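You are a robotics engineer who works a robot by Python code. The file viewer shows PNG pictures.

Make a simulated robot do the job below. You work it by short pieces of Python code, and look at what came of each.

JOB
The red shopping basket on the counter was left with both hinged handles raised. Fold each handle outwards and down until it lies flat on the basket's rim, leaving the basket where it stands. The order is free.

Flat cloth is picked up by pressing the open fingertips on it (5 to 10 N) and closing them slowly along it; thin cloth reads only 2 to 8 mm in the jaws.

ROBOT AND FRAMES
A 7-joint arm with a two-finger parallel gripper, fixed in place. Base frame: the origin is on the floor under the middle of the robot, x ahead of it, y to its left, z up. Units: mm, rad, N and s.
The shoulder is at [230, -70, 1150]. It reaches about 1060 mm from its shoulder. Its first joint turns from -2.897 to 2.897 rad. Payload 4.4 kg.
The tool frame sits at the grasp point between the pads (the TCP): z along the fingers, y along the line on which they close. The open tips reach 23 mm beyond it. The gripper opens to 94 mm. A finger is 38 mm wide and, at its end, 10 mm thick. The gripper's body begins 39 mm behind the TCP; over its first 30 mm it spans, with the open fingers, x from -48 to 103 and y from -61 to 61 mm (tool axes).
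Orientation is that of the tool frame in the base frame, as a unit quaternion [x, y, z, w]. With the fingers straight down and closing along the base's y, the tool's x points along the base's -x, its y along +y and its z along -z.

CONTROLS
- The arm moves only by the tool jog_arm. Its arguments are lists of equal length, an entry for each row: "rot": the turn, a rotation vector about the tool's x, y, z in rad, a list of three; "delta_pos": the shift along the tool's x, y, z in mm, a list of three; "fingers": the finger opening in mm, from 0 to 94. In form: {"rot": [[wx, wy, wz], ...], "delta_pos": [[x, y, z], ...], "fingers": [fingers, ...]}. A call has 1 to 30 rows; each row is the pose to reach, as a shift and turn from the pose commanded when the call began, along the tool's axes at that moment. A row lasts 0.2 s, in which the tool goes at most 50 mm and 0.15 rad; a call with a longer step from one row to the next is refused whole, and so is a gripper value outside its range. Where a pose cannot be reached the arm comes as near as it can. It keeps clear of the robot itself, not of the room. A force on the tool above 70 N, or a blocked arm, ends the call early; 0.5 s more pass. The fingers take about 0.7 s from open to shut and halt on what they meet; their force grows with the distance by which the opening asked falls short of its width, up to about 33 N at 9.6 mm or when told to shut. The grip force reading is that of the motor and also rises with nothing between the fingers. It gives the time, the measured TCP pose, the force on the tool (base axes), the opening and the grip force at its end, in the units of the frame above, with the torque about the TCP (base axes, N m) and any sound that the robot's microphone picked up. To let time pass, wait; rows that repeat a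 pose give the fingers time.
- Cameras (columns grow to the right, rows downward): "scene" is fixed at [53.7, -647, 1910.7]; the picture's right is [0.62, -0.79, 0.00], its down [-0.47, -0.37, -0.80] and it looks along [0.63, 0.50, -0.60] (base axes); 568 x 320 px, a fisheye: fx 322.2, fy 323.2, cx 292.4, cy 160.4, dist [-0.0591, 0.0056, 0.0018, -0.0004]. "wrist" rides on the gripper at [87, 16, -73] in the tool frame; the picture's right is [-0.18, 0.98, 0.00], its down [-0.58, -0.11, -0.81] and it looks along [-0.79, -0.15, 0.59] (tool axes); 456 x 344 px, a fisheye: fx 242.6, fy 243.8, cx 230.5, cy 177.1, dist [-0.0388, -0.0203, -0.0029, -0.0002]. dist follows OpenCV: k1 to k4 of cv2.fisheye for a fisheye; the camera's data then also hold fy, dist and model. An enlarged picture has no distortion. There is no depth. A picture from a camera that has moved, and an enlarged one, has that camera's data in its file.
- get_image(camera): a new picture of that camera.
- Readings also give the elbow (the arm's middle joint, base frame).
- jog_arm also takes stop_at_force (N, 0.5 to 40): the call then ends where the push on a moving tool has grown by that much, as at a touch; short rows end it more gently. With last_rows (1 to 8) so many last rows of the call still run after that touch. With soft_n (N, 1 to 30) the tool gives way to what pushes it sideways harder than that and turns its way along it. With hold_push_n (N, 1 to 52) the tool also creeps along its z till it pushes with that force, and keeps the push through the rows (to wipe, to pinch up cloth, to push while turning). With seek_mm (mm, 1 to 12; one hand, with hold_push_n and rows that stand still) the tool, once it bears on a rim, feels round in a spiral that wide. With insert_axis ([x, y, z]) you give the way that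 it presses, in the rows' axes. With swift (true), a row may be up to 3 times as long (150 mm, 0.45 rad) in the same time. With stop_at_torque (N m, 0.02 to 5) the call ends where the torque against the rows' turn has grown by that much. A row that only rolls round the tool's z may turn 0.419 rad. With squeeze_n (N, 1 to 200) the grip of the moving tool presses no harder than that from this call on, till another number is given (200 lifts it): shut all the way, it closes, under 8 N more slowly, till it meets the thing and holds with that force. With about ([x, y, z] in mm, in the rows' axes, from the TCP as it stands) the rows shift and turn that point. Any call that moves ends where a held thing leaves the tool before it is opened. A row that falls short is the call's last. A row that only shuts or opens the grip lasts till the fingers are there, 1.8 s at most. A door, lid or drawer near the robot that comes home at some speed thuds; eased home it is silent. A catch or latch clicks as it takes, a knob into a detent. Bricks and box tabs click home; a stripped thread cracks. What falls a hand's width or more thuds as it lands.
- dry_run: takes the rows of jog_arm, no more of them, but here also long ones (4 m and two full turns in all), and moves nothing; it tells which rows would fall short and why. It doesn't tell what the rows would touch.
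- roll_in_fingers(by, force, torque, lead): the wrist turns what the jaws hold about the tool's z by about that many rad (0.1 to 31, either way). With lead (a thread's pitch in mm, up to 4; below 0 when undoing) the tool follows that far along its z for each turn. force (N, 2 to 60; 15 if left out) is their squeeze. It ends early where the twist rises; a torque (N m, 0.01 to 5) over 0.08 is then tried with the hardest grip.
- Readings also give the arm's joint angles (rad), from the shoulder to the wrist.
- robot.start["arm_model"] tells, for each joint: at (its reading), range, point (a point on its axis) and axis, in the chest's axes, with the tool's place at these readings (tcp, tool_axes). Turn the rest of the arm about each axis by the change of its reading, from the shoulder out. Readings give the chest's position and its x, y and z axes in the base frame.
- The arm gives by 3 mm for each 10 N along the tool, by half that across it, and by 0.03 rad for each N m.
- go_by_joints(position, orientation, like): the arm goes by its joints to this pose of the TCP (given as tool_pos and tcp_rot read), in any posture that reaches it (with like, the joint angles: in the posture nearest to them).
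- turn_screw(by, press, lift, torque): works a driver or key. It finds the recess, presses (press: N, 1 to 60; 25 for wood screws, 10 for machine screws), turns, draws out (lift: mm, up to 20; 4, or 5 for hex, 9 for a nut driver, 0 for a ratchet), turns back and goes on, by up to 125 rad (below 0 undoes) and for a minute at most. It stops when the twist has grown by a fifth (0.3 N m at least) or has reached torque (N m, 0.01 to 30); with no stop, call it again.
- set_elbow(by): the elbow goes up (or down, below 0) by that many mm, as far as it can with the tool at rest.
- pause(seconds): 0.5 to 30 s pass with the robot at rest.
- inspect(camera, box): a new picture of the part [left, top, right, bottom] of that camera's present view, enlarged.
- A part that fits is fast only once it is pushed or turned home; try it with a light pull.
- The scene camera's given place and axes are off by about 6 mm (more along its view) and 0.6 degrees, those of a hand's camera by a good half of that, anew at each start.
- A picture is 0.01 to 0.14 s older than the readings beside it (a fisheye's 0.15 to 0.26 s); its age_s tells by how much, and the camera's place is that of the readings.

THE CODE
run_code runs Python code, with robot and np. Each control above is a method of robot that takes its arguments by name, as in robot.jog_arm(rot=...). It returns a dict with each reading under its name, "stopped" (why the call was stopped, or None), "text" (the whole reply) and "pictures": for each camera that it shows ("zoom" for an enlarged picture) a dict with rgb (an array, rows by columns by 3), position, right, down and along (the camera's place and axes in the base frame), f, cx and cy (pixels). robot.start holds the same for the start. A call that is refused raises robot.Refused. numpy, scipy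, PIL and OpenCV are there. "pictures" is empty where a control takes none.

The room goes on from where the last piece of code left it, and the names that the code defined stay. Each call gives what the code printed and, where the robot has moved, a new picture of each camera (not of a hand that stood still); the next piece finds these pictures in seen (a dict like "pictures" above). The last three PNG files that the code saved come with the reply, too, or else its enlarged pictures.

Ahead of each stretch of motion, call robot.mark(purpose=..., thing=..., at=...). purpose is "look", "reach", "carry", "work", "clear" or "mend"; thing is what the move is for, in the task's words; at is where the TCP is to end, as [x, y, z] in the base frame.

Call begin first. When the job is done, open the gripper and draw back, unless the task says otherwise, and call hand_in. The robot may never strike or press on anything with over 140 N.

Request:
begin()

```text
The code runs in /workdir/runs/start0.
t: 0.0
tool_pos: [397.0, -366.0, 1458.3]
tcp_rot: [0.0, 1.0, -0.001, 0.0]
ft_force: [-1.4, 0.1, -0.2]
ft_torque: [0.02, -0.03, -0.02]
width: 94.1
gripper_force: 0.1
joint angles: [0.909, -0.257, -0.113, 1.869, -0.028, 1.527, -1.018]
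elbow: [176.0, -13.3, 1613.2]
chest position: [230.7, -0.1, 1150.0]
chest axes: [[1.0, -0.0002, -0.0008], [0.0002, 1.0, 0.0005], [0.0008, -0.0005, 1.0]]
at 0 s; pictures: scene, wrist
```

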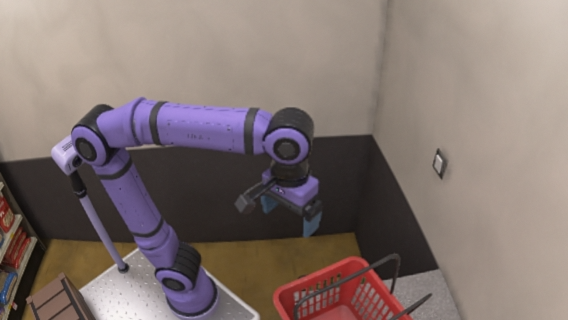

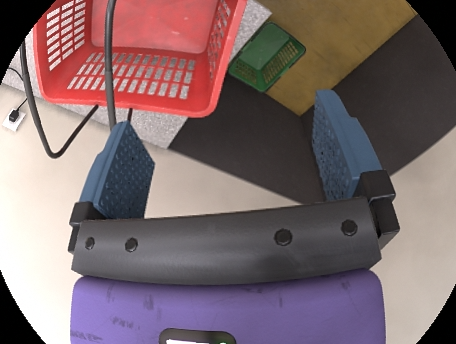

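```python
from PIL import Image
s=robot.start
print(s.keys())
print(s['arm_model'])
for k,v in s['pictures'].items():
    print(k,{a:b for a,b in v.items() if a!='rgb'})
r=robot.inspect(camera='scene',box=[260,220,460,320])
z=r['pictures']['zoom']; print({a:b for a,b in z.items() if a!='rgb'}, z['rgb'].shape)
Image.fromarray(z['rgb']).save('z1.png'); z1=z
r=robot.inspect(camera='wrist',box=[0,0,280,200])
z=r['pictures']['zoom']; print({a:b for a,b in z.items() if a!='rgb'}, z['rgb'].shape)
Image.fromarray(z['rgb']).save('z2.png'); z2=z
```

```text
dict_keys(['stopped', 'text', 't', 'tool_pos', 'tcp_rot', 'ft_force', 'ft_torque', 'width', 'gripper_force', 'joint angles', 'elbow', 'chest position', 'chest axes', 'pictures', 'arm_model'])
{'at': [0.91001, -0.25639, -0.11257, 1.8689, -0.02862, 1.52751, -1.01753], 'range': [[-2.86234, 2.86234], [-1.46608, 2.05949], [-2.56563, 2.56563], [0.03491, 2.56563], [-2.86234, 2.86234], [-2.00713, 2.00713], [-3.00197, 3.00197]], 'point': [[-0.8, -69.6, -159.5], [-1.0, -69.5, 0.5], [-22.9, -41.4, 135.8], [-53.0, -10.5, 462.1], [16.4, -125.2, 498.3], [164.0, -364.3, 486.4], [164.0, -364.3, 416.4]], 'axis': [[0.0008, -0.0005, -1.0], [0.7895, 0.6137, 0.0004], [-0.1565, 0.2007, 0.9671], [0.8512, 0.524, 0.029], [0.5248, -0.8502, -0.0424], [0.851, 0.5252, 0.0005], [0.0008, -0.0004, -1.0]], 'slides': [False, False, False, False, False, False, False], 'tcp': [164.1, -364.4, 309.4], 'tool_axes': [[-1.0, 0.0002, -0.0008], [0.0002, 1.0, -0.0004], [0.0008, -0.0004, -1.0]]}
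scene {'position': array([  53.7, -647. , 1910.7]), 'right': array([ 0.6194, -0.785 ,  0.    ]), 'down': array([-0.4681, -0.3693, -0.8028]), 'along': array([ 0.6302,  0.4973, -0.5962]), 'f': 322.2, 'cx': 292.4, 'cy': 160.4, 'fy': 323.2, 'dist': array([-0.0591,  0.0056,  0.0018, -0.0004]), 'model': 'fisheye', 'age_s': 0.218}
wrist {'position': array([ 308. , -349.7, 1531. ]), 'right': array([0.1847, 0.9828, 0.0026]), 'down': array([ 0.5828, -0.1116,  0.8049]), 'along': array([ 0.7913, -0.1472, -0.5935]), 'f': 242.6, 'cx': 230.5, 'cy': 177.1, 'fy': 243.8, 'dist': array([-0.0388, -0.0203, -0.0029, -0.0002]), 'model': 'fisheye', 'age_s': 0.198}
{'position': array([  53.7, -647. , 1910.7]), 'right': array([ 0.6194, -0.785 ,  0.    ]), 'down': array([-0.4681, -0.3693, -0.8028]), 'along': array([ 0.6302,  0.4973, -0.5962]), 'f': 734.0, 'cx': 82.1, 'cy': -15.6, 'age_s': 0.218} (568, 568, 3)
{'position': array([ 308. , -349.7, 1531. ]), 'right': array([0.1847, 0.9828, 0.0026]), 'down': array([ 0.5828, -0.1116,  0.8049]), 'along': array([ 0.7913, -0.1472, -0.5935]), 'f': 189.1, 'cx': 405.4, 'cy': 405.4, 'age_s': 0.198} (456, 456, 3)
at 0 s; pictures: z1.png, z2.png
```

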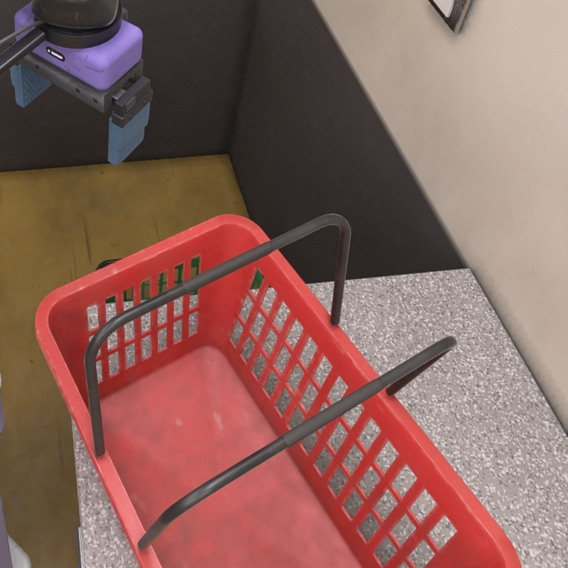

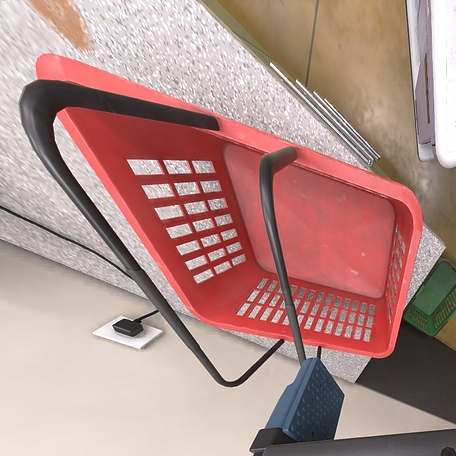

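```python
def zoom(cam,box,name):
    z=robot.inspect(camera=cam,box=box)['pictures']['zoom']
    print(name,{a:b for a,b in z.items() if a in('f','cx','cy')}, z['rgb'].shape)
    Image.fromarray(z['rgb']).save(name+'.png'); return z
z3=zoom('scene',[270,240,450,320],'z3')
z4=zoom('wrist',[0,0,180,180],'z4')
z5=zoom('wrist',[60,0,260,140],'z5')
```

```text
z3 {'f': 824.5, 'cx': 63.5, 'cy': -75.0} (568, 568, 3)
z4 {'f': 210.7, 'cx': 451.6, 'cy': 451.6} (456, 456, 3)
z5 {'f': 298.2, 'cx': 409.1, 'cy': 462.3} (456, 456, 3)
at 0 s; pictures: z3.png, z4.png, z5.png
```

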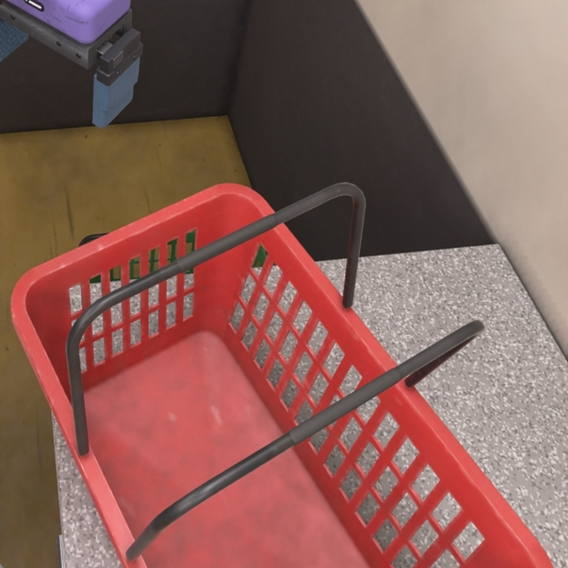

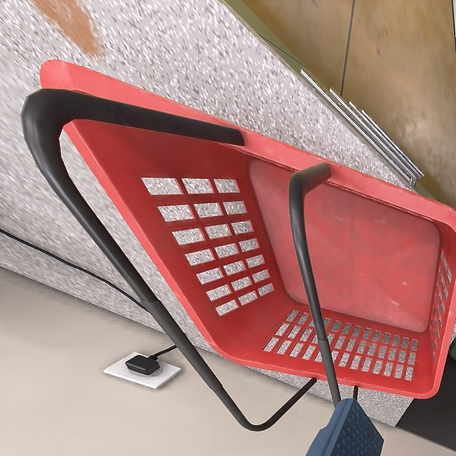

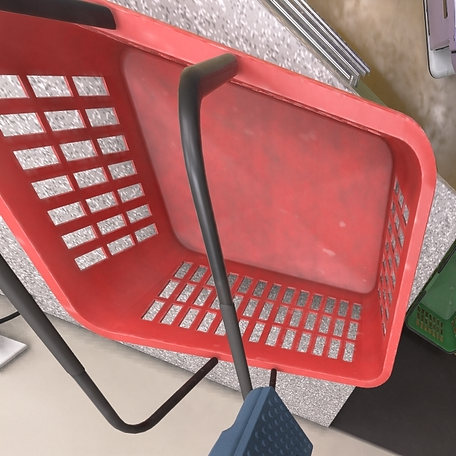

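```python
import cv2
def ray(p,u,v):
    if p.get('model')=='fisheye':
        K=np.array([[p['f'],0,p['cx']],[0,p['fy'],p['cy']],[0,0,1.]])
        x,y=cv2.fisheye.undistortPoints(np.array([[[u,v]]],float),K,np.array(p['dist'],float))[0,0]
    else:
        x,y=(u-p['cx'])/p['f'],(v-p['cy'])/p.get('fy',p['f'])
    d=p['along']+x*p['right']+y*p['down']
    return np.array(p['position'],float),d/np.linalg.norm(d)
def proj(p,P):
    P=np.atleast_2d(P)-p['position']
    c=np.stack([P@p['right'],P@p['down'],P@p['along']],1)
    if p.get('model')=='fisheye':
        r=np.hypot(c[:,0],c[:,1]);th=np.arctan2(r,c[:,2]);k=p['dist']
        td=th*(1+k[0]*th**2+k[1]*th**4+k[2]*th**6+k[3]*th**8)
        return np.stack([p['cx']+p['f']*td*c[:,0]/r,p['cy']+p['fy']*td*c[:,1]/r],1)
    return np.stack([p['cx']+p['f']*c[:,0]/c[:,2],p['cy']+p['f']*c[:,1]/c[:,2]],1)
def tri(*obs):
    A=np.zeros((3,3));b=np.zeros(3);rs=[ray(*o) for o in obs]
    for o,d in rs:
        M=np.eye(3)-np.outer(d,d);A+=M;b+=M@o
    P=np.linalg.solve(A,b)
    return P,[round(float(np.linalg.norm(np.cross(P-o,d))),1) for o,d in rs]
np.set_printoptions(precision=3,suppress=True)
for n,a,b in [('An',(99,453),(294,153)),('Af',(335,322),(319,346)),('Bn',(143,545),(218,124)),('Bf',(390,391),(282,341)),('Bfc',(451,342),(229,383)),('Anc',(96,342),(266,165)),('rimfar+',(228,215),(385,356)),('rimnear+',(40,305),(416,196))]:
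    print(n,*tri((z1,*a),(z2,*b)))
z6=zoom('scene',[360,240,440,320],'z6')
z7=zoom('scene',[270,260,350,320],'z7')
z8=zoom('scene',[260,310,480,320],'z8')
```

```text
An [ 287.784 -480.41  1155.545] [1.5, 1.5]
Af [ 545.439 -602.161 1151.056] [2.2, 2.2]
Bn [ 255.008 -552.009 1153.213] [1.9, 1.9]
Bf [ 511.536 -673.549 1155.713] [0.3, 0.3]
Bfc [ 489.563 -694.319 1305.082] [1.4, 1.4]
Anc [ 301.957 -457.223 1302.419] [7.4, 7.4]
rimfar+ [ 584.281 -450.134 1170.242] [1.2, 1.2]
rimnear+ [ 351.117 -346.639 1174.973] [7.2, 7.2]
z6 {'f': 1619.6, 'cx': -350.1, 'cy': -416.3} (568, 568, 3)
z7 {'f': 2040.7, 'cx': 157.5, 'cy': -610.6} (568, 568, 3)
z8 {'f': 643.4, 'cx': 71.9, 'cy': -90.2} (568, 568, 3)
at 0 s; pictures: z6.png, z7.png, z8.png
```

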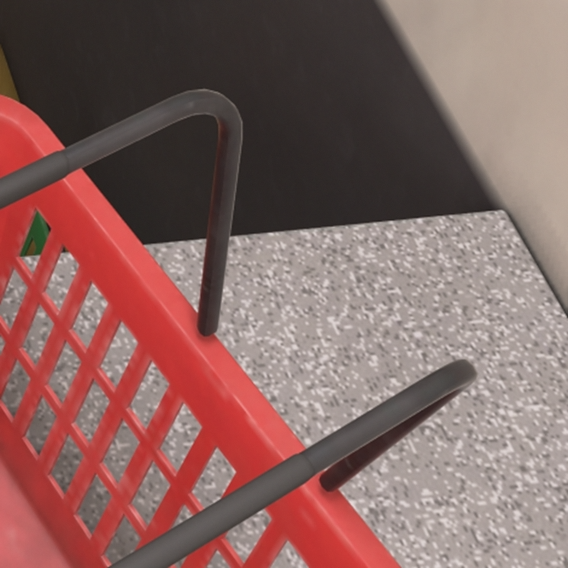

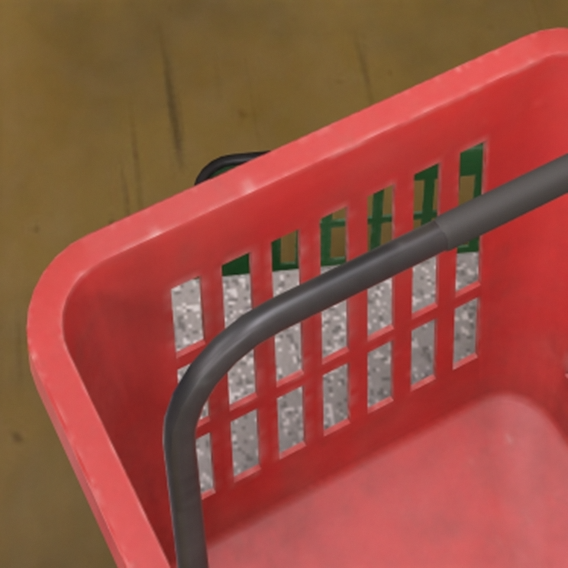

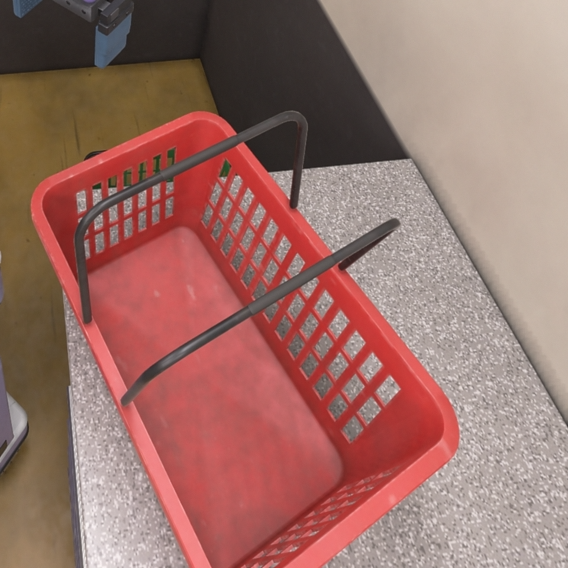

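```python
from scipy.optimize import least_squares
Z=np.array([0,0,1.])
def frame(yaw): return np.array([np.cos(yaw),np.sin(yaw),0]),np.array([-np.sin(yaw),np.cos(yaw),0])
def handle_pts(C,yaw,W,d,L,th,sg,rc=28,n=60):
    h,u=frame(yaw); e=np.cos(th)*Z+np.sin(th)*sg*u; o=C+sg*d*u
    pts=[(-W,t) for t in np.linspace(0,L-rc,n)]
    pts+=[(-W+rc-rc*np.cos(a),L-rc+rc*np.sin(a)) for a in np.linspace(0,np.pi/2,20)]
    pts+=[(t,L) for t in np.linspace(-W+rc,W-rc,2*n)]
    pts+=[(W-rc+rc*np.sin(a),L-rc+rc*np.cos(a)) for a in np.linspace(0,np.pi/2,20)]
    pts+=[(W,t) for t in np.linspace(L-rc,0,n)]
    return np.array([o+a*h+b*e for a,b in pts])
def dpoly(q,P):
    a=P[:-1];b=P[1:];ab=b-a
    t=np.clip(((q-a)*ab).sum(1)/np.maximum((ab*ab).sum(1),1e-9),0,1)
    return np.min(np.linalg.norm(a+t[:,None]*ab-q,axis=1))
obsA=[(z1,[(95,400),(92,365),(130,315),(186,288),(270,246),(310,227),(344,250),(340,290)]),
      (z2,[(266,185),(272,225),(290,305),(300,350)]),
      (z5,[(190,130),(200,190),(227,305),(243,380)])]
obsB=[(z1,[(200,492),(287,440),(381,383),(430,354),(160,524)]),
      (z2,[(150,110),(100,100),(60,178),(136,272),(190,342),(255,366)]),
      (z4,[(200,128),(120,113),(60,180),(153,305),(218,388),(290,404)])]
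ends=[(1,-1,z1,(99,453)),(1,1,z1,(335,322)),(-1,-1,z1,(143,545)),(-1,1,z1,(390,391)),(1,-1,z5,(231,66)),(1,1,z5,(274,371)),(-1,-1,z4,(240,138)),(-1,1,z4,(314,379)),(1,1,z6,(207,328)),(-1,1,z6,(330,482))]
def res(x):
    C=x[:3];yaw,W,d,L,ta,tb=x[3:];r=[]
    for obs,th,sg in((obsA,ta,1),(obsB,tb,-1)):
        P=handle_pts(C,yaw,W,d,L,th,sg)
        for p,qs in obs:
            U=proj(p,P)
            r+=[dpoly(np.array(q,float),U)*(700/p['f'] if p['position'][2]>1800 else 200/p['f']) for q in qs]
    h,u=frame(yaw)
    for sg,e,p,q in ends:
        r+=list((proj(p,C+sg*d*u+e*W*h)[0]-q)*(700/p['f'] if p['position'][2]>1800 else 200/p['f']))
    return np.array(r)
f=least_squares(res,[400,-577,1154,-0.44,142,39,165,0.1,0.1])
print(f.x,np.degrees(f.x[[3,7,8]]),res(f.x))
X=f.x
def overlay(p,name,X,ths=None):
    im=p['rgb'].copy()
    C=X[:3];yaw,W,d,L,ta,tb=X[3:]
    for th,sg,col in ths or ((ta,1,(0,255,0)),(tb,-1,(0,255,255)),(np.pi/2,1,(255,255,0)),(np.pi/2,-1,(255,255,0))):
        for q in proj(p,handle_pts(C,yaw,W,d,L,th,sg))[::2]:
            if np.all(np.abs(q)<3000): cv2.circle(im,(int(round(q[0])),int(round(q[1]))),0,col,-1)
    Image.fromarray(im).resize((im.shape[1]*2,im.shape[0]*2),Image.BICUBIC).save(name+'.png')
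overlay(z8,'o1',X);overlay(z2,'o2',X)
for n,a,b in [('Ag1',(186,288),(290,305)),('Bg1',(287,440),(136,272)),('Bg2',(381,383),(193,348))]:
    print(n,*tri((z1,*a),(z2,*b)))
```

```text
[ 398.751 -577.51  1157.43    -0.444  142.151   39.282  161.964    0.184
    0.177] [-25.431  10.52   10.132] [ 3.622  4.743  0.724  0.881  0.17   0.187  0.404  0.87   0.165  0.98
  0.913  0.739  0.084  0.019  0.682  0.063  1.151  0.359  0.2    0.464
  0.237  1.346  1.446  3.927  0.034  0.678  0.029  2.266  1.479  1.435
  0.015  1.477  1.436 -1.331  0.737  0.438  0.246 -2.804  0.913  0.547
  0.266  0.279  0.334 -1.998  0.721 -0.526  0.234 -0.873  0.641  0.841
  0.517  0.242 -0.219]
Ag1 [ 388.498 -496.749 1313.863] [2.0, 2.0]
Bg1 [ 330.51  -620.204 1317.077] [1.1, 1.1]
Bg2 [ 412.995 -660.042 1317.504] [1.5, 1.5]
at 0 s; pictures: o1.png, o2.png
```

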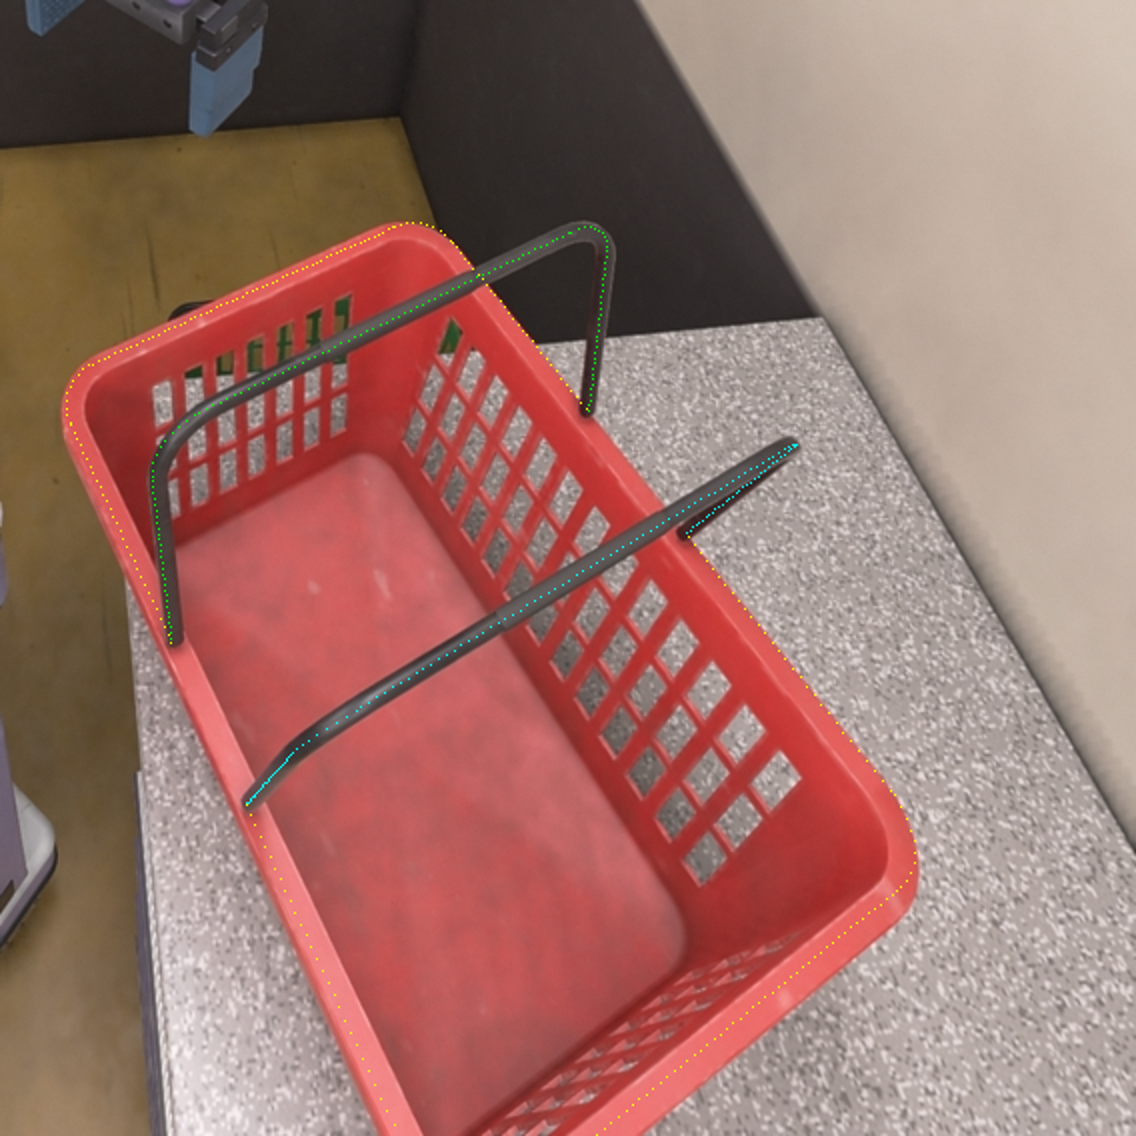

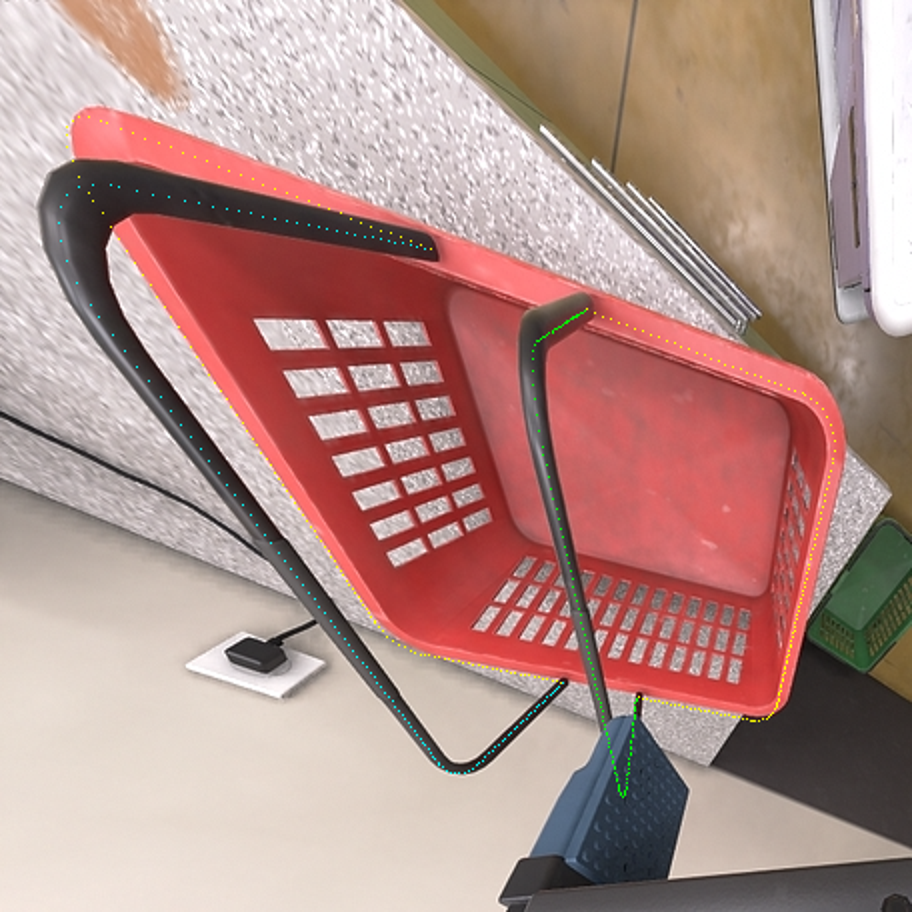

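```python
z9=zoom('scene',[200,200,568,320],'z9')
z10=zoom('wrist',[0,0,120,240],'z10')
z11=zoom('scene',[230,160,340,250],'z11')
print('counter corner',tri((z1,468,269),(z2,355,382)))
print('bottom corner',tri((z1,208,347),(z5,372,290)))
```

```text
z9 {'f': 310.7, 'cx': 102.5, 'cy': 129.7} (568, 568, 3)
z10 {'f': 174.3, 'cx': 373.6, 'cy': 373.6} (456, 456, 3)
z11 {'f': 1593.2, 'cx': 323.0, 'cy': 53.5} (568, 568, 3)
counter corner (array([ 922.22 , -712.574,  893.929]), [0.7, 0.7])
bottom corner (array([ 556.273, -467.578,  922.519]), [0.3, 0.3])
at 0 s; pictures: z9.png, z10.png, z11.png
```

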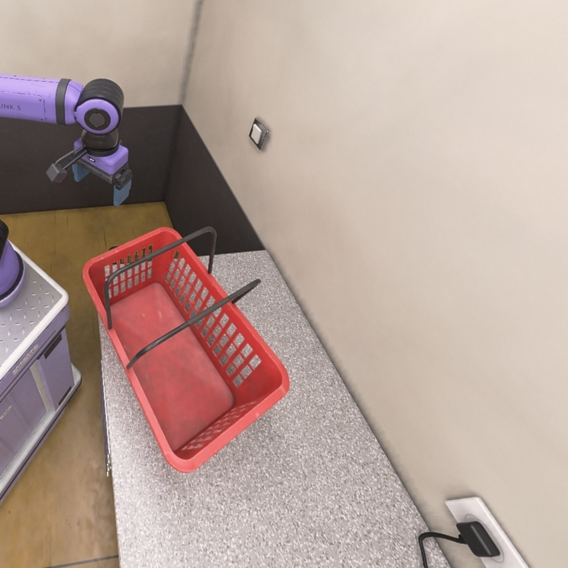

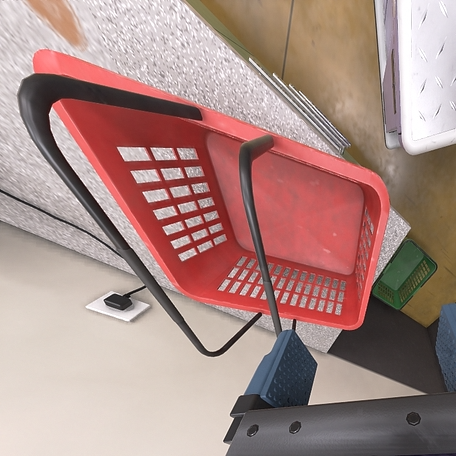

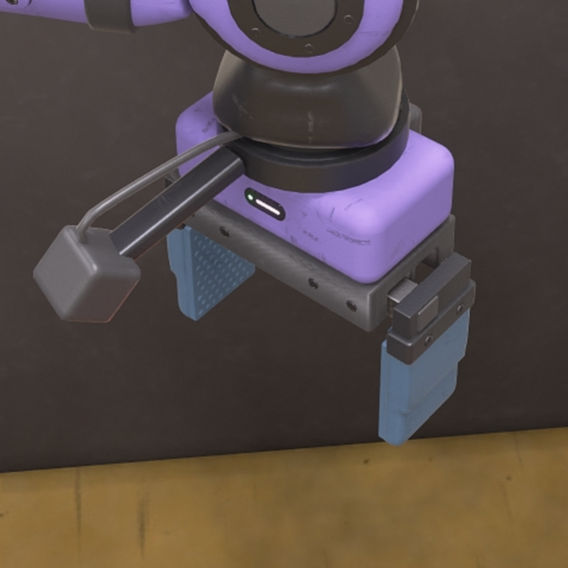

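```python
from scipy.spatial.transform import Rotation as Rot, Slerp
rad=np.radians
def geom(X):
    h,u=frame(X[3]); return X[:3],h,u,X[5],X[6]
def pose(X,sg,th,ph,back=6,side=0):
    C,h,u,d,L=geom(X); out=sg*u
    bar=C+d*out+L*(np.cos(th)*Z+np.sin(th)*out)
    e=np.cos(ph)*Z+np.sin(ph)*out; n=np.cos(ph)*out-np.sin(ph)*Z
    x=-h;z=-e
    return bar+back*e+side*n, Rot.from_matrix(np.stack([x,np.cross(z,x),z],1))
cur=(np.array(s['tool_pos'],float),Rot.from_quat(s['tcp_rot']))
def rows(W,frm=None):
    p0,R0=frm or cur
    return dict(rot=[(R0.inv()*R).as_rotvec().tolist() for p,R,w in W],delta_pos=[R0.inv().apply(p-p0).tolist() for p,R,w in W],fingers=[float(w) for p,R,w in W])
def go(W,**k):
    global cur,last
    r=robot.jog_arm(**rows(W),**k); last=r
    print(r['text']); print('aim',W[-1][0],'rot err',(Rot.from_quat(r['tcp_rot'])*W[-1][1].inv()).as_rotvec())
    cur=(W[-1][0],W[-1][1]) if not r['stopped'] else (np.array(r['tool_pos'],float),Rot.from_quat(r['tcp_rot']))
    return r
W=[]
for sg,t0 in((1,X[7]),(-1,X[8])):
    W+=[(*pose(X,sg,t0,rad(-25),70),44),(*pose(X,sg,t0,rad(-25)),44)]
    W+=[(*pose(X,sg,rad(t),rad(t-35)),44) for t in(25,40,55,70,80)]
    p,R=pose(X,sg,rad(90),rad(45),6,19); W+=[(p,R,50),(p+[0,0,80],R,50)]
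print(robot.dry_run(**rows(W))['text'])
for w in W: print(w[0])
im=z11['rgb'].copy()
for x in(-19,19):
    for y in(-57,-47,47,57):
        q=proj(z11,cur[0]+cur[1].apply([x,y,23]))[0]; cv2.circle(im,(int(q[0]),int(q[1])),2,(255,255,0),-1)
Image.fromarray(im).save('o3.png')
```

```text
would fall short: row 18 (row 18: joint 6 at its end (1 is at the shoulder); short by 14.0 mm and 0.0 rad; no clear posture reaches the last pose from here; it does with the tool turned by [-0.244, 0.105, 0.0] rad about the base axes)
[ 415.615 -542.045 1380.113]
[ 427.23  -517.618 1322.109]
[ 444.566 -481.16  1310.128]
[ 460.551 -447.542 1287.479]
[ 473.475 -420.365 1255.967]
[ 482.455 -401.479 1217.74 ]
[ 485.937 -394.156 1189.797]
[ 492.763 -379.801 1148.238]
[ 492.763 -379.801 1228.238]
[ 382.35  -612.    1380.309]
[ 370.735 -636.427 1322.306]
[ 352.935 -673.861 1310.128]
[ 336.95  -707.478 1287.479]
[ 324.027 -734.656 1255.967]
[ 315.046 -753.542 1217.74 ]
[ 311.564 -760.865 1189.797]
[ 304.738 -775.22  1148.238]
[ 304.738 -775.22  1228.238]
at 0 s; pictures: scene, wrist, o3.png
```

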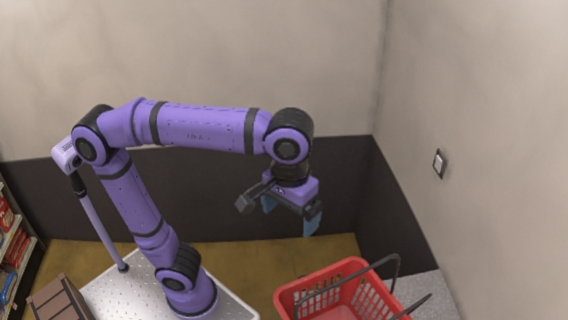

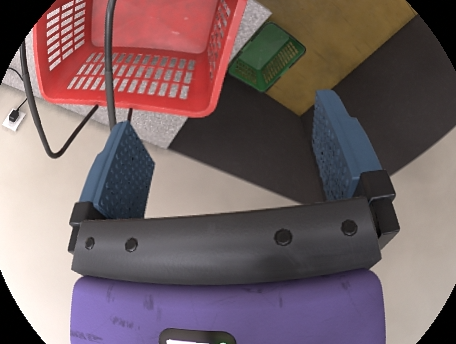

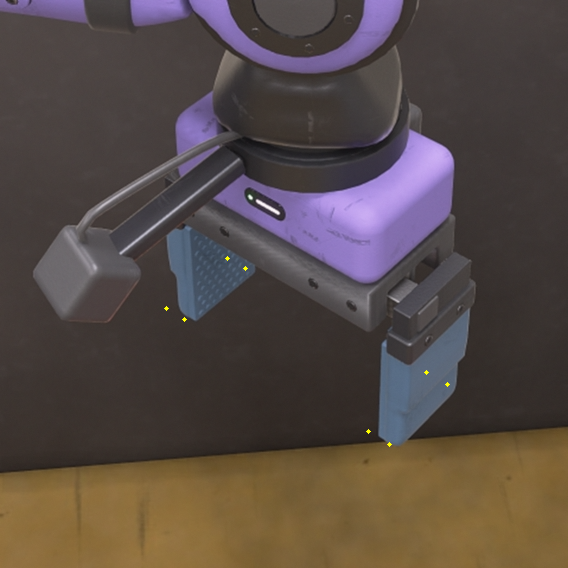

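```python
def ease(t): return t*t*(3-2*t)
def path(ctrl,R1,w0,w1,n,frm=None,fr=ease,fw=ease):
    p0,R0=frm or cur; sl=Slerp([0,1],Rot.concatenate([R0,R1])); out=[]
    for i in range(1,n+1):
        t=i/n;P=[p0]+[np.array(c,float) for c in ctrl];e=ease(t)
        while len(P)>1:P=[a+(b-a)*e for a,b in zip(P,P[1:])]
        out.append((P[0],sl(float(np.clip(fr(t),0,1))),w0+(w1-w0)*fw(t)))
    return out
p,R=pose(X,1,X[7],rad(-28),55)
robot.mark(purpose='reach',thing='first basket handle',at=pose(X,1,X[7],rad(-28))[0].tolist())
r=go(path([p],R,94,44,8))
w1=robot.get_image(camera='wrist')['pictures']['wrist']
overlay(w1,'o1',X)
a1=zoom('wrist',[100,0,340,220],'a1');overlay(a1,'a1',X)
a2=zoom('scene',[290,220,430,320],'a2')
```

```text
t: 2.9
tool_pos: [414.1, -536.3, 1365.2]
tcp_rot: [0.215, 0.945, 0.239, 0.053]
ft_force: [-0.1, -0.3, -0.7]
ft_torque: [0.03, 0.01, 0.0]
width: 43.0
gripper_force: 0.0
joint angles: [1.056, 0.251, -0.307, 1.602, 0.368, 1.703, -0.949]
elbow: [290.7, -208.2, 1589.1]
joints allow a turn about the tool's z of: [4.363, -2.094]
chest position: [231.1, -1.6, 1149.0]
chest axes: [[1.0, 0.0, -0.0009], [0.0, 1.0, 0.0009], [0.0009, -0.0009, 1.0]]
aim [ 417.23  -538.647 1365.233] rot err [ 0.007 -0.    -0.003]
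a1 {'f': 303.3, 'cx': 255.6, 'cy': 370.0} (456, 456, 3)
a2 {'f': 1080.1, 'cx': 8.5, 'cy': -140.4} (568, 568, 3)
at 3 s; pictures: scene, wrist, o1.png, a1.png, a2.png
```

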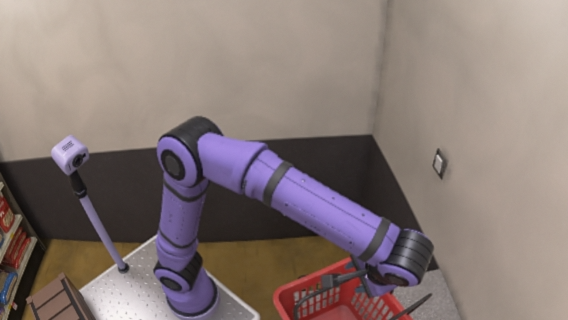

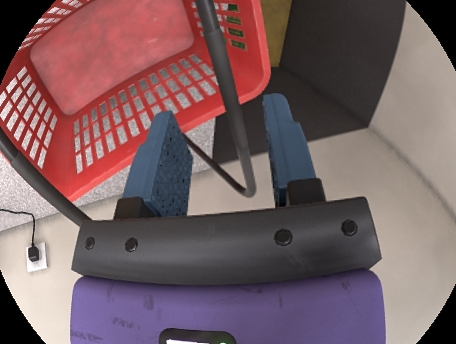

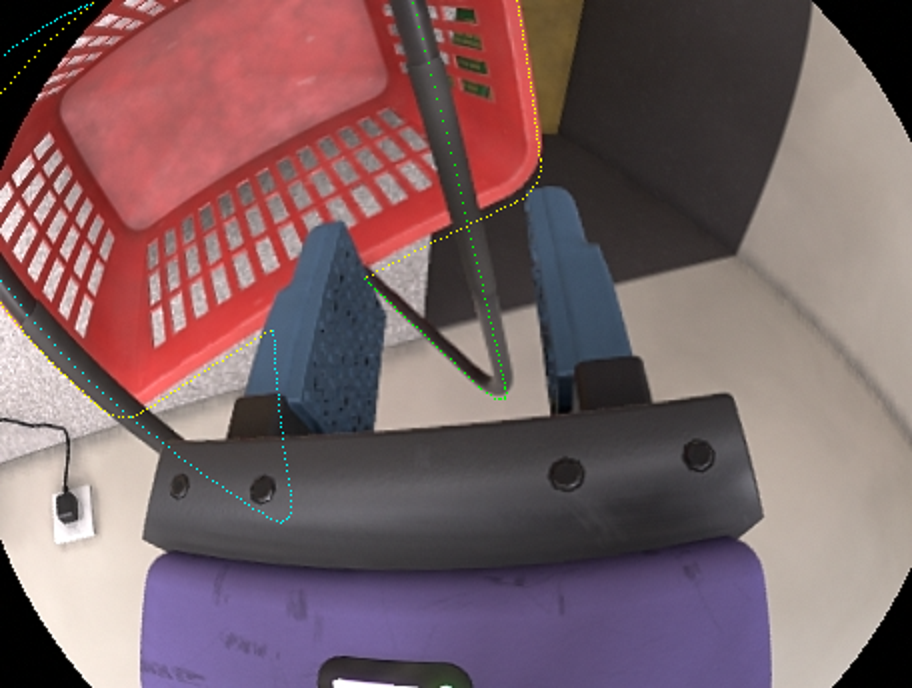

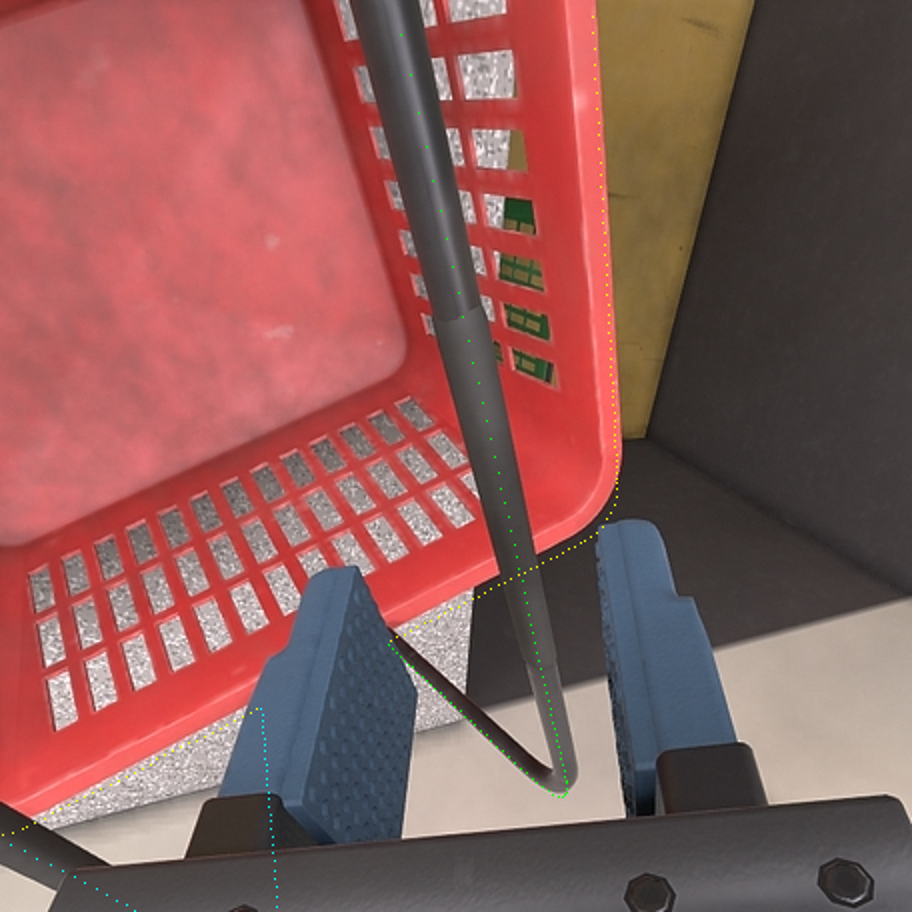

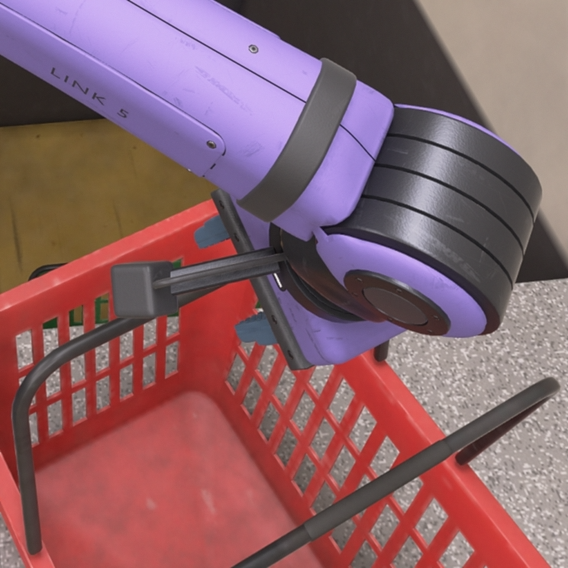

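```python
Rm=Rot.from_quat(last['tcp_rot'])
tc=w1['position']-Rm.apply([87,16,-73]);print('tcp from cam',tc,last['tool_pos'],cur[0])
bar=pose(X,1,X[7],0,0)[0];print('bar in tool',Rm.inv().apply(bar-tc))
print('grip end near',tri((a1,231,157),(z5,227,305)),tri((a1,231,157),(z1,186,288)))
print('grip end far',tri((a1,270,332),(z1,270,246)))
im=a1['rgb'].copy()
for x in(-19,19):
    for y in(-31.5,-21.5,21.5,31.5):
        for z in (23,0):
            q=proj(a1,tc+Rm.apply([x,y,z]))[0]; cv2.circle(im,(int(round(q[0])),int(round(q[1]))),1,(255,255,0),-1)
Image.fromarray(im).resize((912,912)).save('o3.png')
W=[]
for sg,t0 in((1,X[7]),(-1,X[8])):
    W+=[(*pose(X,sg,t0,rad(-28),70),44),(*pose(X,sg,t0,rad(-28)),44)]
    W+=[(*pose(X,sg,rad(t),rad(t-38.5)),44) for t in(25,40,55,70,80)]
    p,R=pose(X,sg,rad(90),rad(41.5),6,19); W+=[(p,R,50),(p+[0,0,80],pose(X,sg,0,rad(28))[1],50)]
print(robot.dry_run(**rows(W))['text'])
```

```text
tcp from cam [ 414.187 -537.341 1365.832] [414.1, -536.3, 1365.2] [ 417.23  -538.647 1365.233]
bar in tool [-3.363 -0.498 55.583]
grip end near (array([ 385.001, -494.174, 1316.455]), [1.0, 1.0]) (array([ 372.283, -502.108, 1344.156]), [2.8, 2.8])
grip end far (array([ 476.558, -535.171, 1310.462]), [0.3, 0.3])
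every row is in reach
at 3 s; pictures: scene, wrist, o3.png
```

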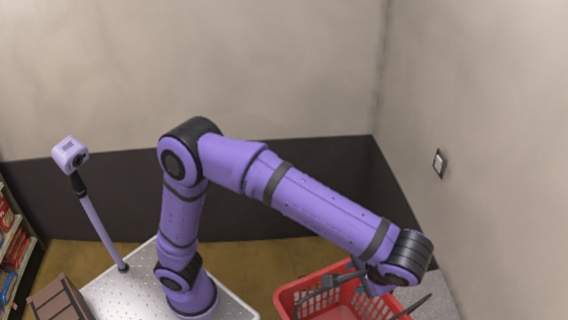

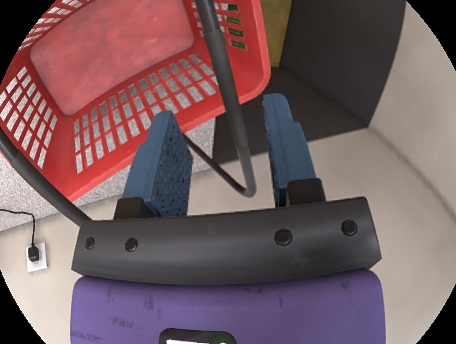

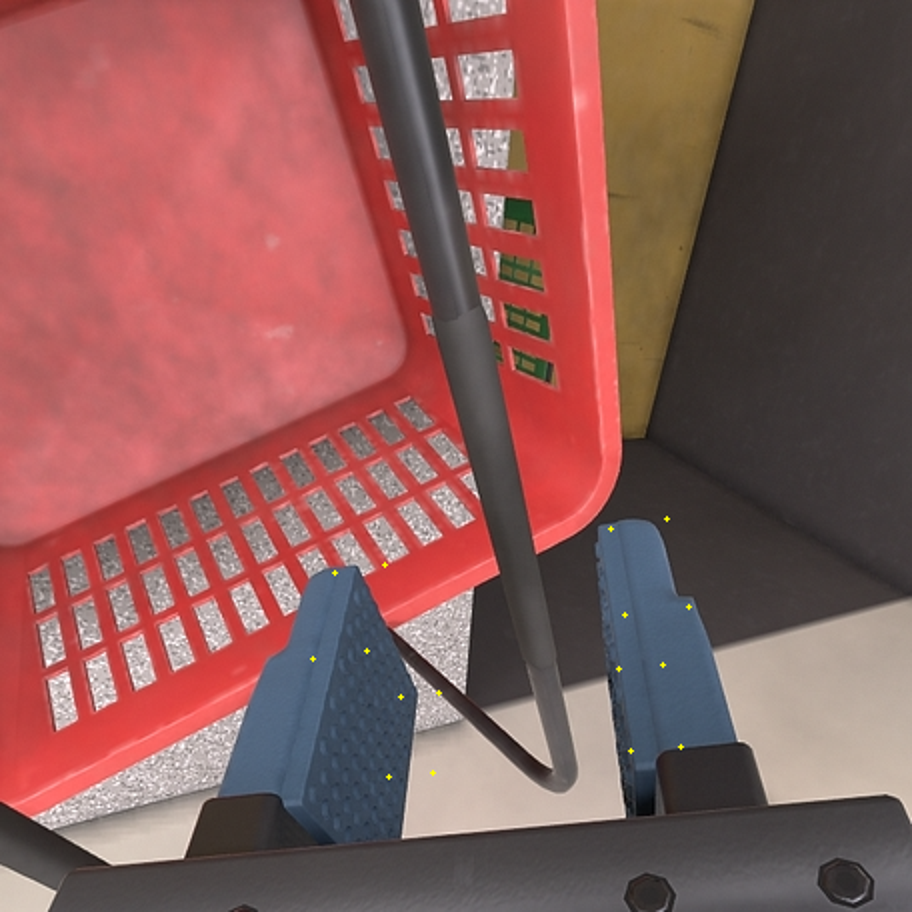

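```python
X0=X.copy()
X=X0.copy(); X[:3]+=2.0*frame(X[3])[1]-2*frame(X[3])[0]
cur=(np.array([414.1,-536.8,1365.5]),cur[1])
p,R=pose(X,1,X[7],rad(-28),6)
robot.mark(purpose='reach',thing='first basket handle',at=p.tolist())
r=go(path([p],R,44,30,4)+[(p,R,0)],squeeze_n=10)
a1=zoom('wrist',[100,0,340,220],'a1');overlay(a1,'a1',X0)
a2=zoom('scene',[260,310,480,320],'a2');overlay(a2,'a2',X0)
```

```text
t: 5.9
tool_pos: [429.1, -515.2, 1321.9]
tcp_rot: [0.213, 0.946, 0.237, 0.054]
ft_force: [1.5, -1.1, -0.7]
ft_torque: [-0.12, -0.04, 0.14]
width: 9.5
gripper_force: 13.8
joint angles: [1.025, 0.234, -0.293, 1.731, 0.374, 1.583, -0.955]
elbow: [297.7, -200.1, 1593.0]
joints allow a turn about the tool's z of: [4.538, -2.094]
chest position: [231.1, -1.6, 1149.0]
chest axes: [[1.0, 0.0, -0.001], [0.0, 1.0, 0.0009], [0.001, -0.0009, 1.0]]
aim [ 426.162 -515.207 1321.969] rot err [ 0.002 -0.002  0.001]
a1 {'f': 303.3, 'cx': 255.6, 'cy': 370.0} (456, 456, 3)
a2 {'f': 643.4, 'cx': 71.9, 'cy': -90.2} (568, 568, 3)
at 6 s; pictures: scene, wrist, a1.png, a2.png
```

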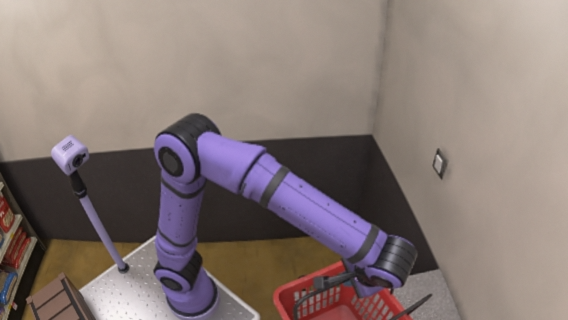

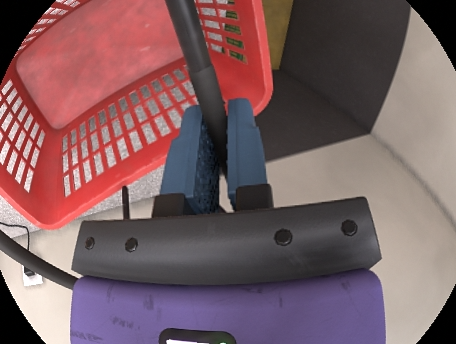

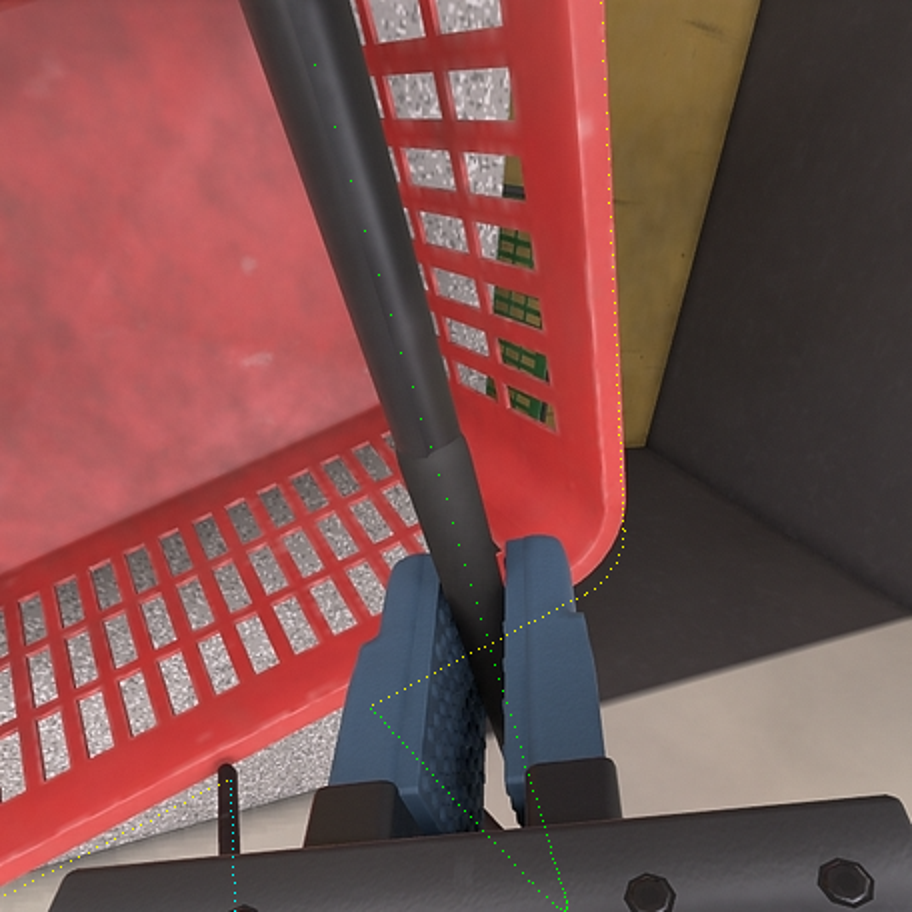

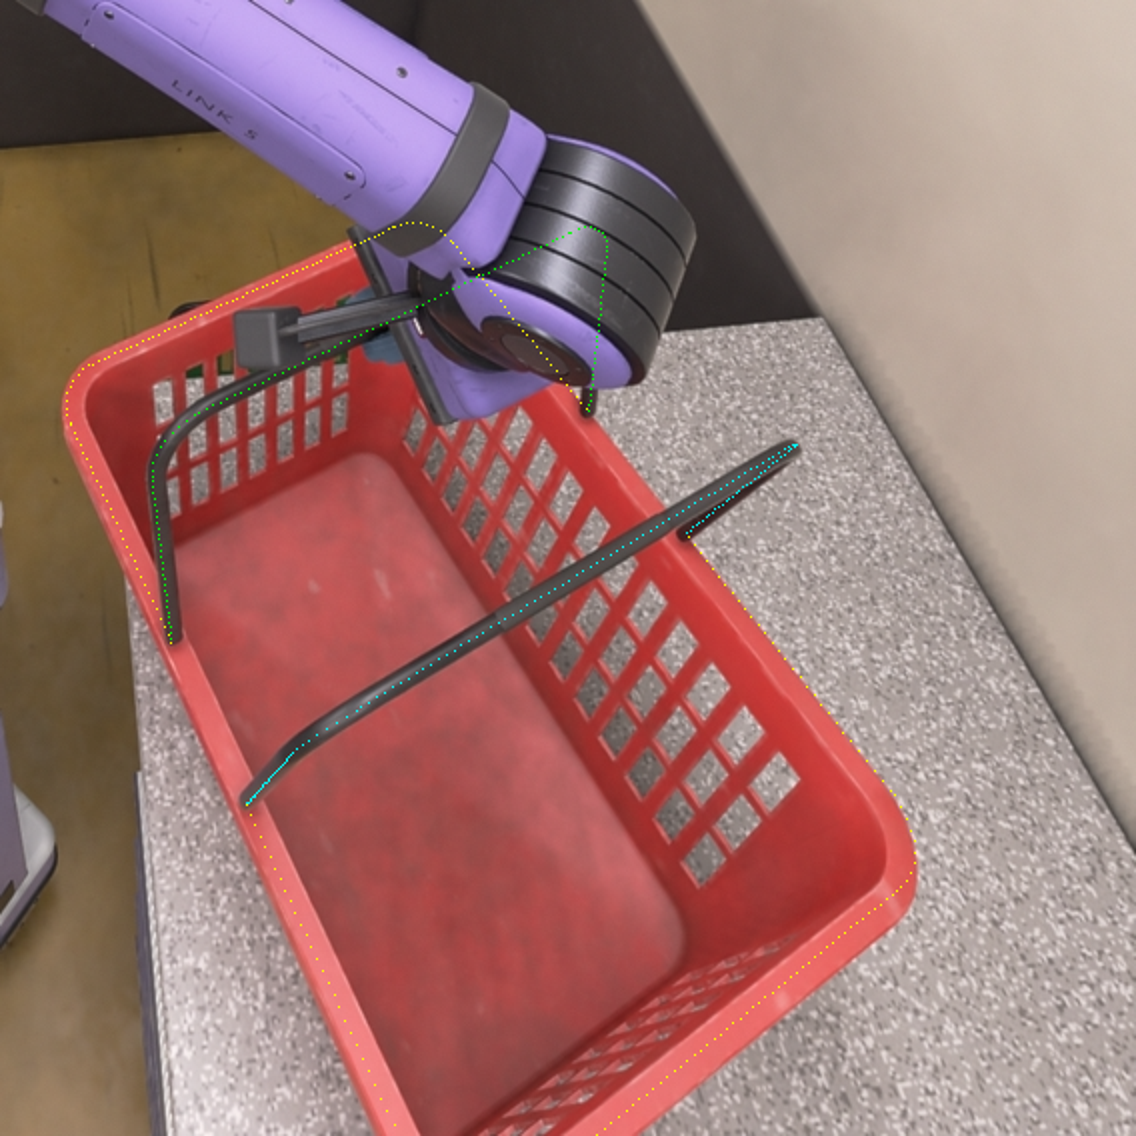

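```python
def arc(X,sg,t0,t1,off,n,w=0):
    return [(*pose(X,sg,t,t-off),w) for t in t0+(t1-t0)*(0.5*ease(np.arange(1,n+1)/n)+0.5*np.arange(1,n+1)/n)]
offA=X[7]+rad(28)
robot.mark(purpose='work',thing='first basket handle',at=pose(X,1,rad(90),rad(41.5),6,19)[0].tolist())
r=go(arc(X,1,X[7],rad(45),offA,8))
a1=zoom('wrist',[100,0,340,220],'a1');overlay(a1,'a1',X0,[(rad(45),1,(0,255,0)),(rad(90),1,(255,255,0))])
a2=zoom('scene',[260,310,480,320],'a2');overlay(a2,'a2',X0,[(rad(45),1,(0,255,0)),(rad(90),1,(255,255,0)),(rad(90),-1,(255,255,0))])
```

```text
t: 8.6
tool_pos: [464.8, -435.3, 1277.0]
tcp_rot: [0.218, 0.974, -0.057, -0.011]
ft_force: [0.9, 1.6, 3.0]
ft_torque: [-0.09, 0.13, 0.05]
width: 9.4
gripper_force: 13.9
joint angles: [0.777, -0.003, -0.183, 2.077, -0.119, 1.012, -0.457]
elbow: [255.7, -104.0, 1615.1]
joints allow a turn about the tool's z of: [3.316, -2.443]
chest position: [231.3, -0.5, 1149.7]
chest axes: [[1.0, 0.0001, -0.001], [-0.0001, 1.0, 0.0005], [0.001, -0.0005, 1.0]]
aim [ 464.144 -435.33  1277.917] rot err [-0.004 -0.002  0.004]
a1 {'f': 303.3, 'cx': 255.6, 'cy': 370.0} (456, 456, 3)
a2 {'f': 643.4, 'cx': 71.9, 'cy': -90.2} (568, 568, 3)
at 9 s; pictures: scene, wrist, a1.png, a2.png
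```

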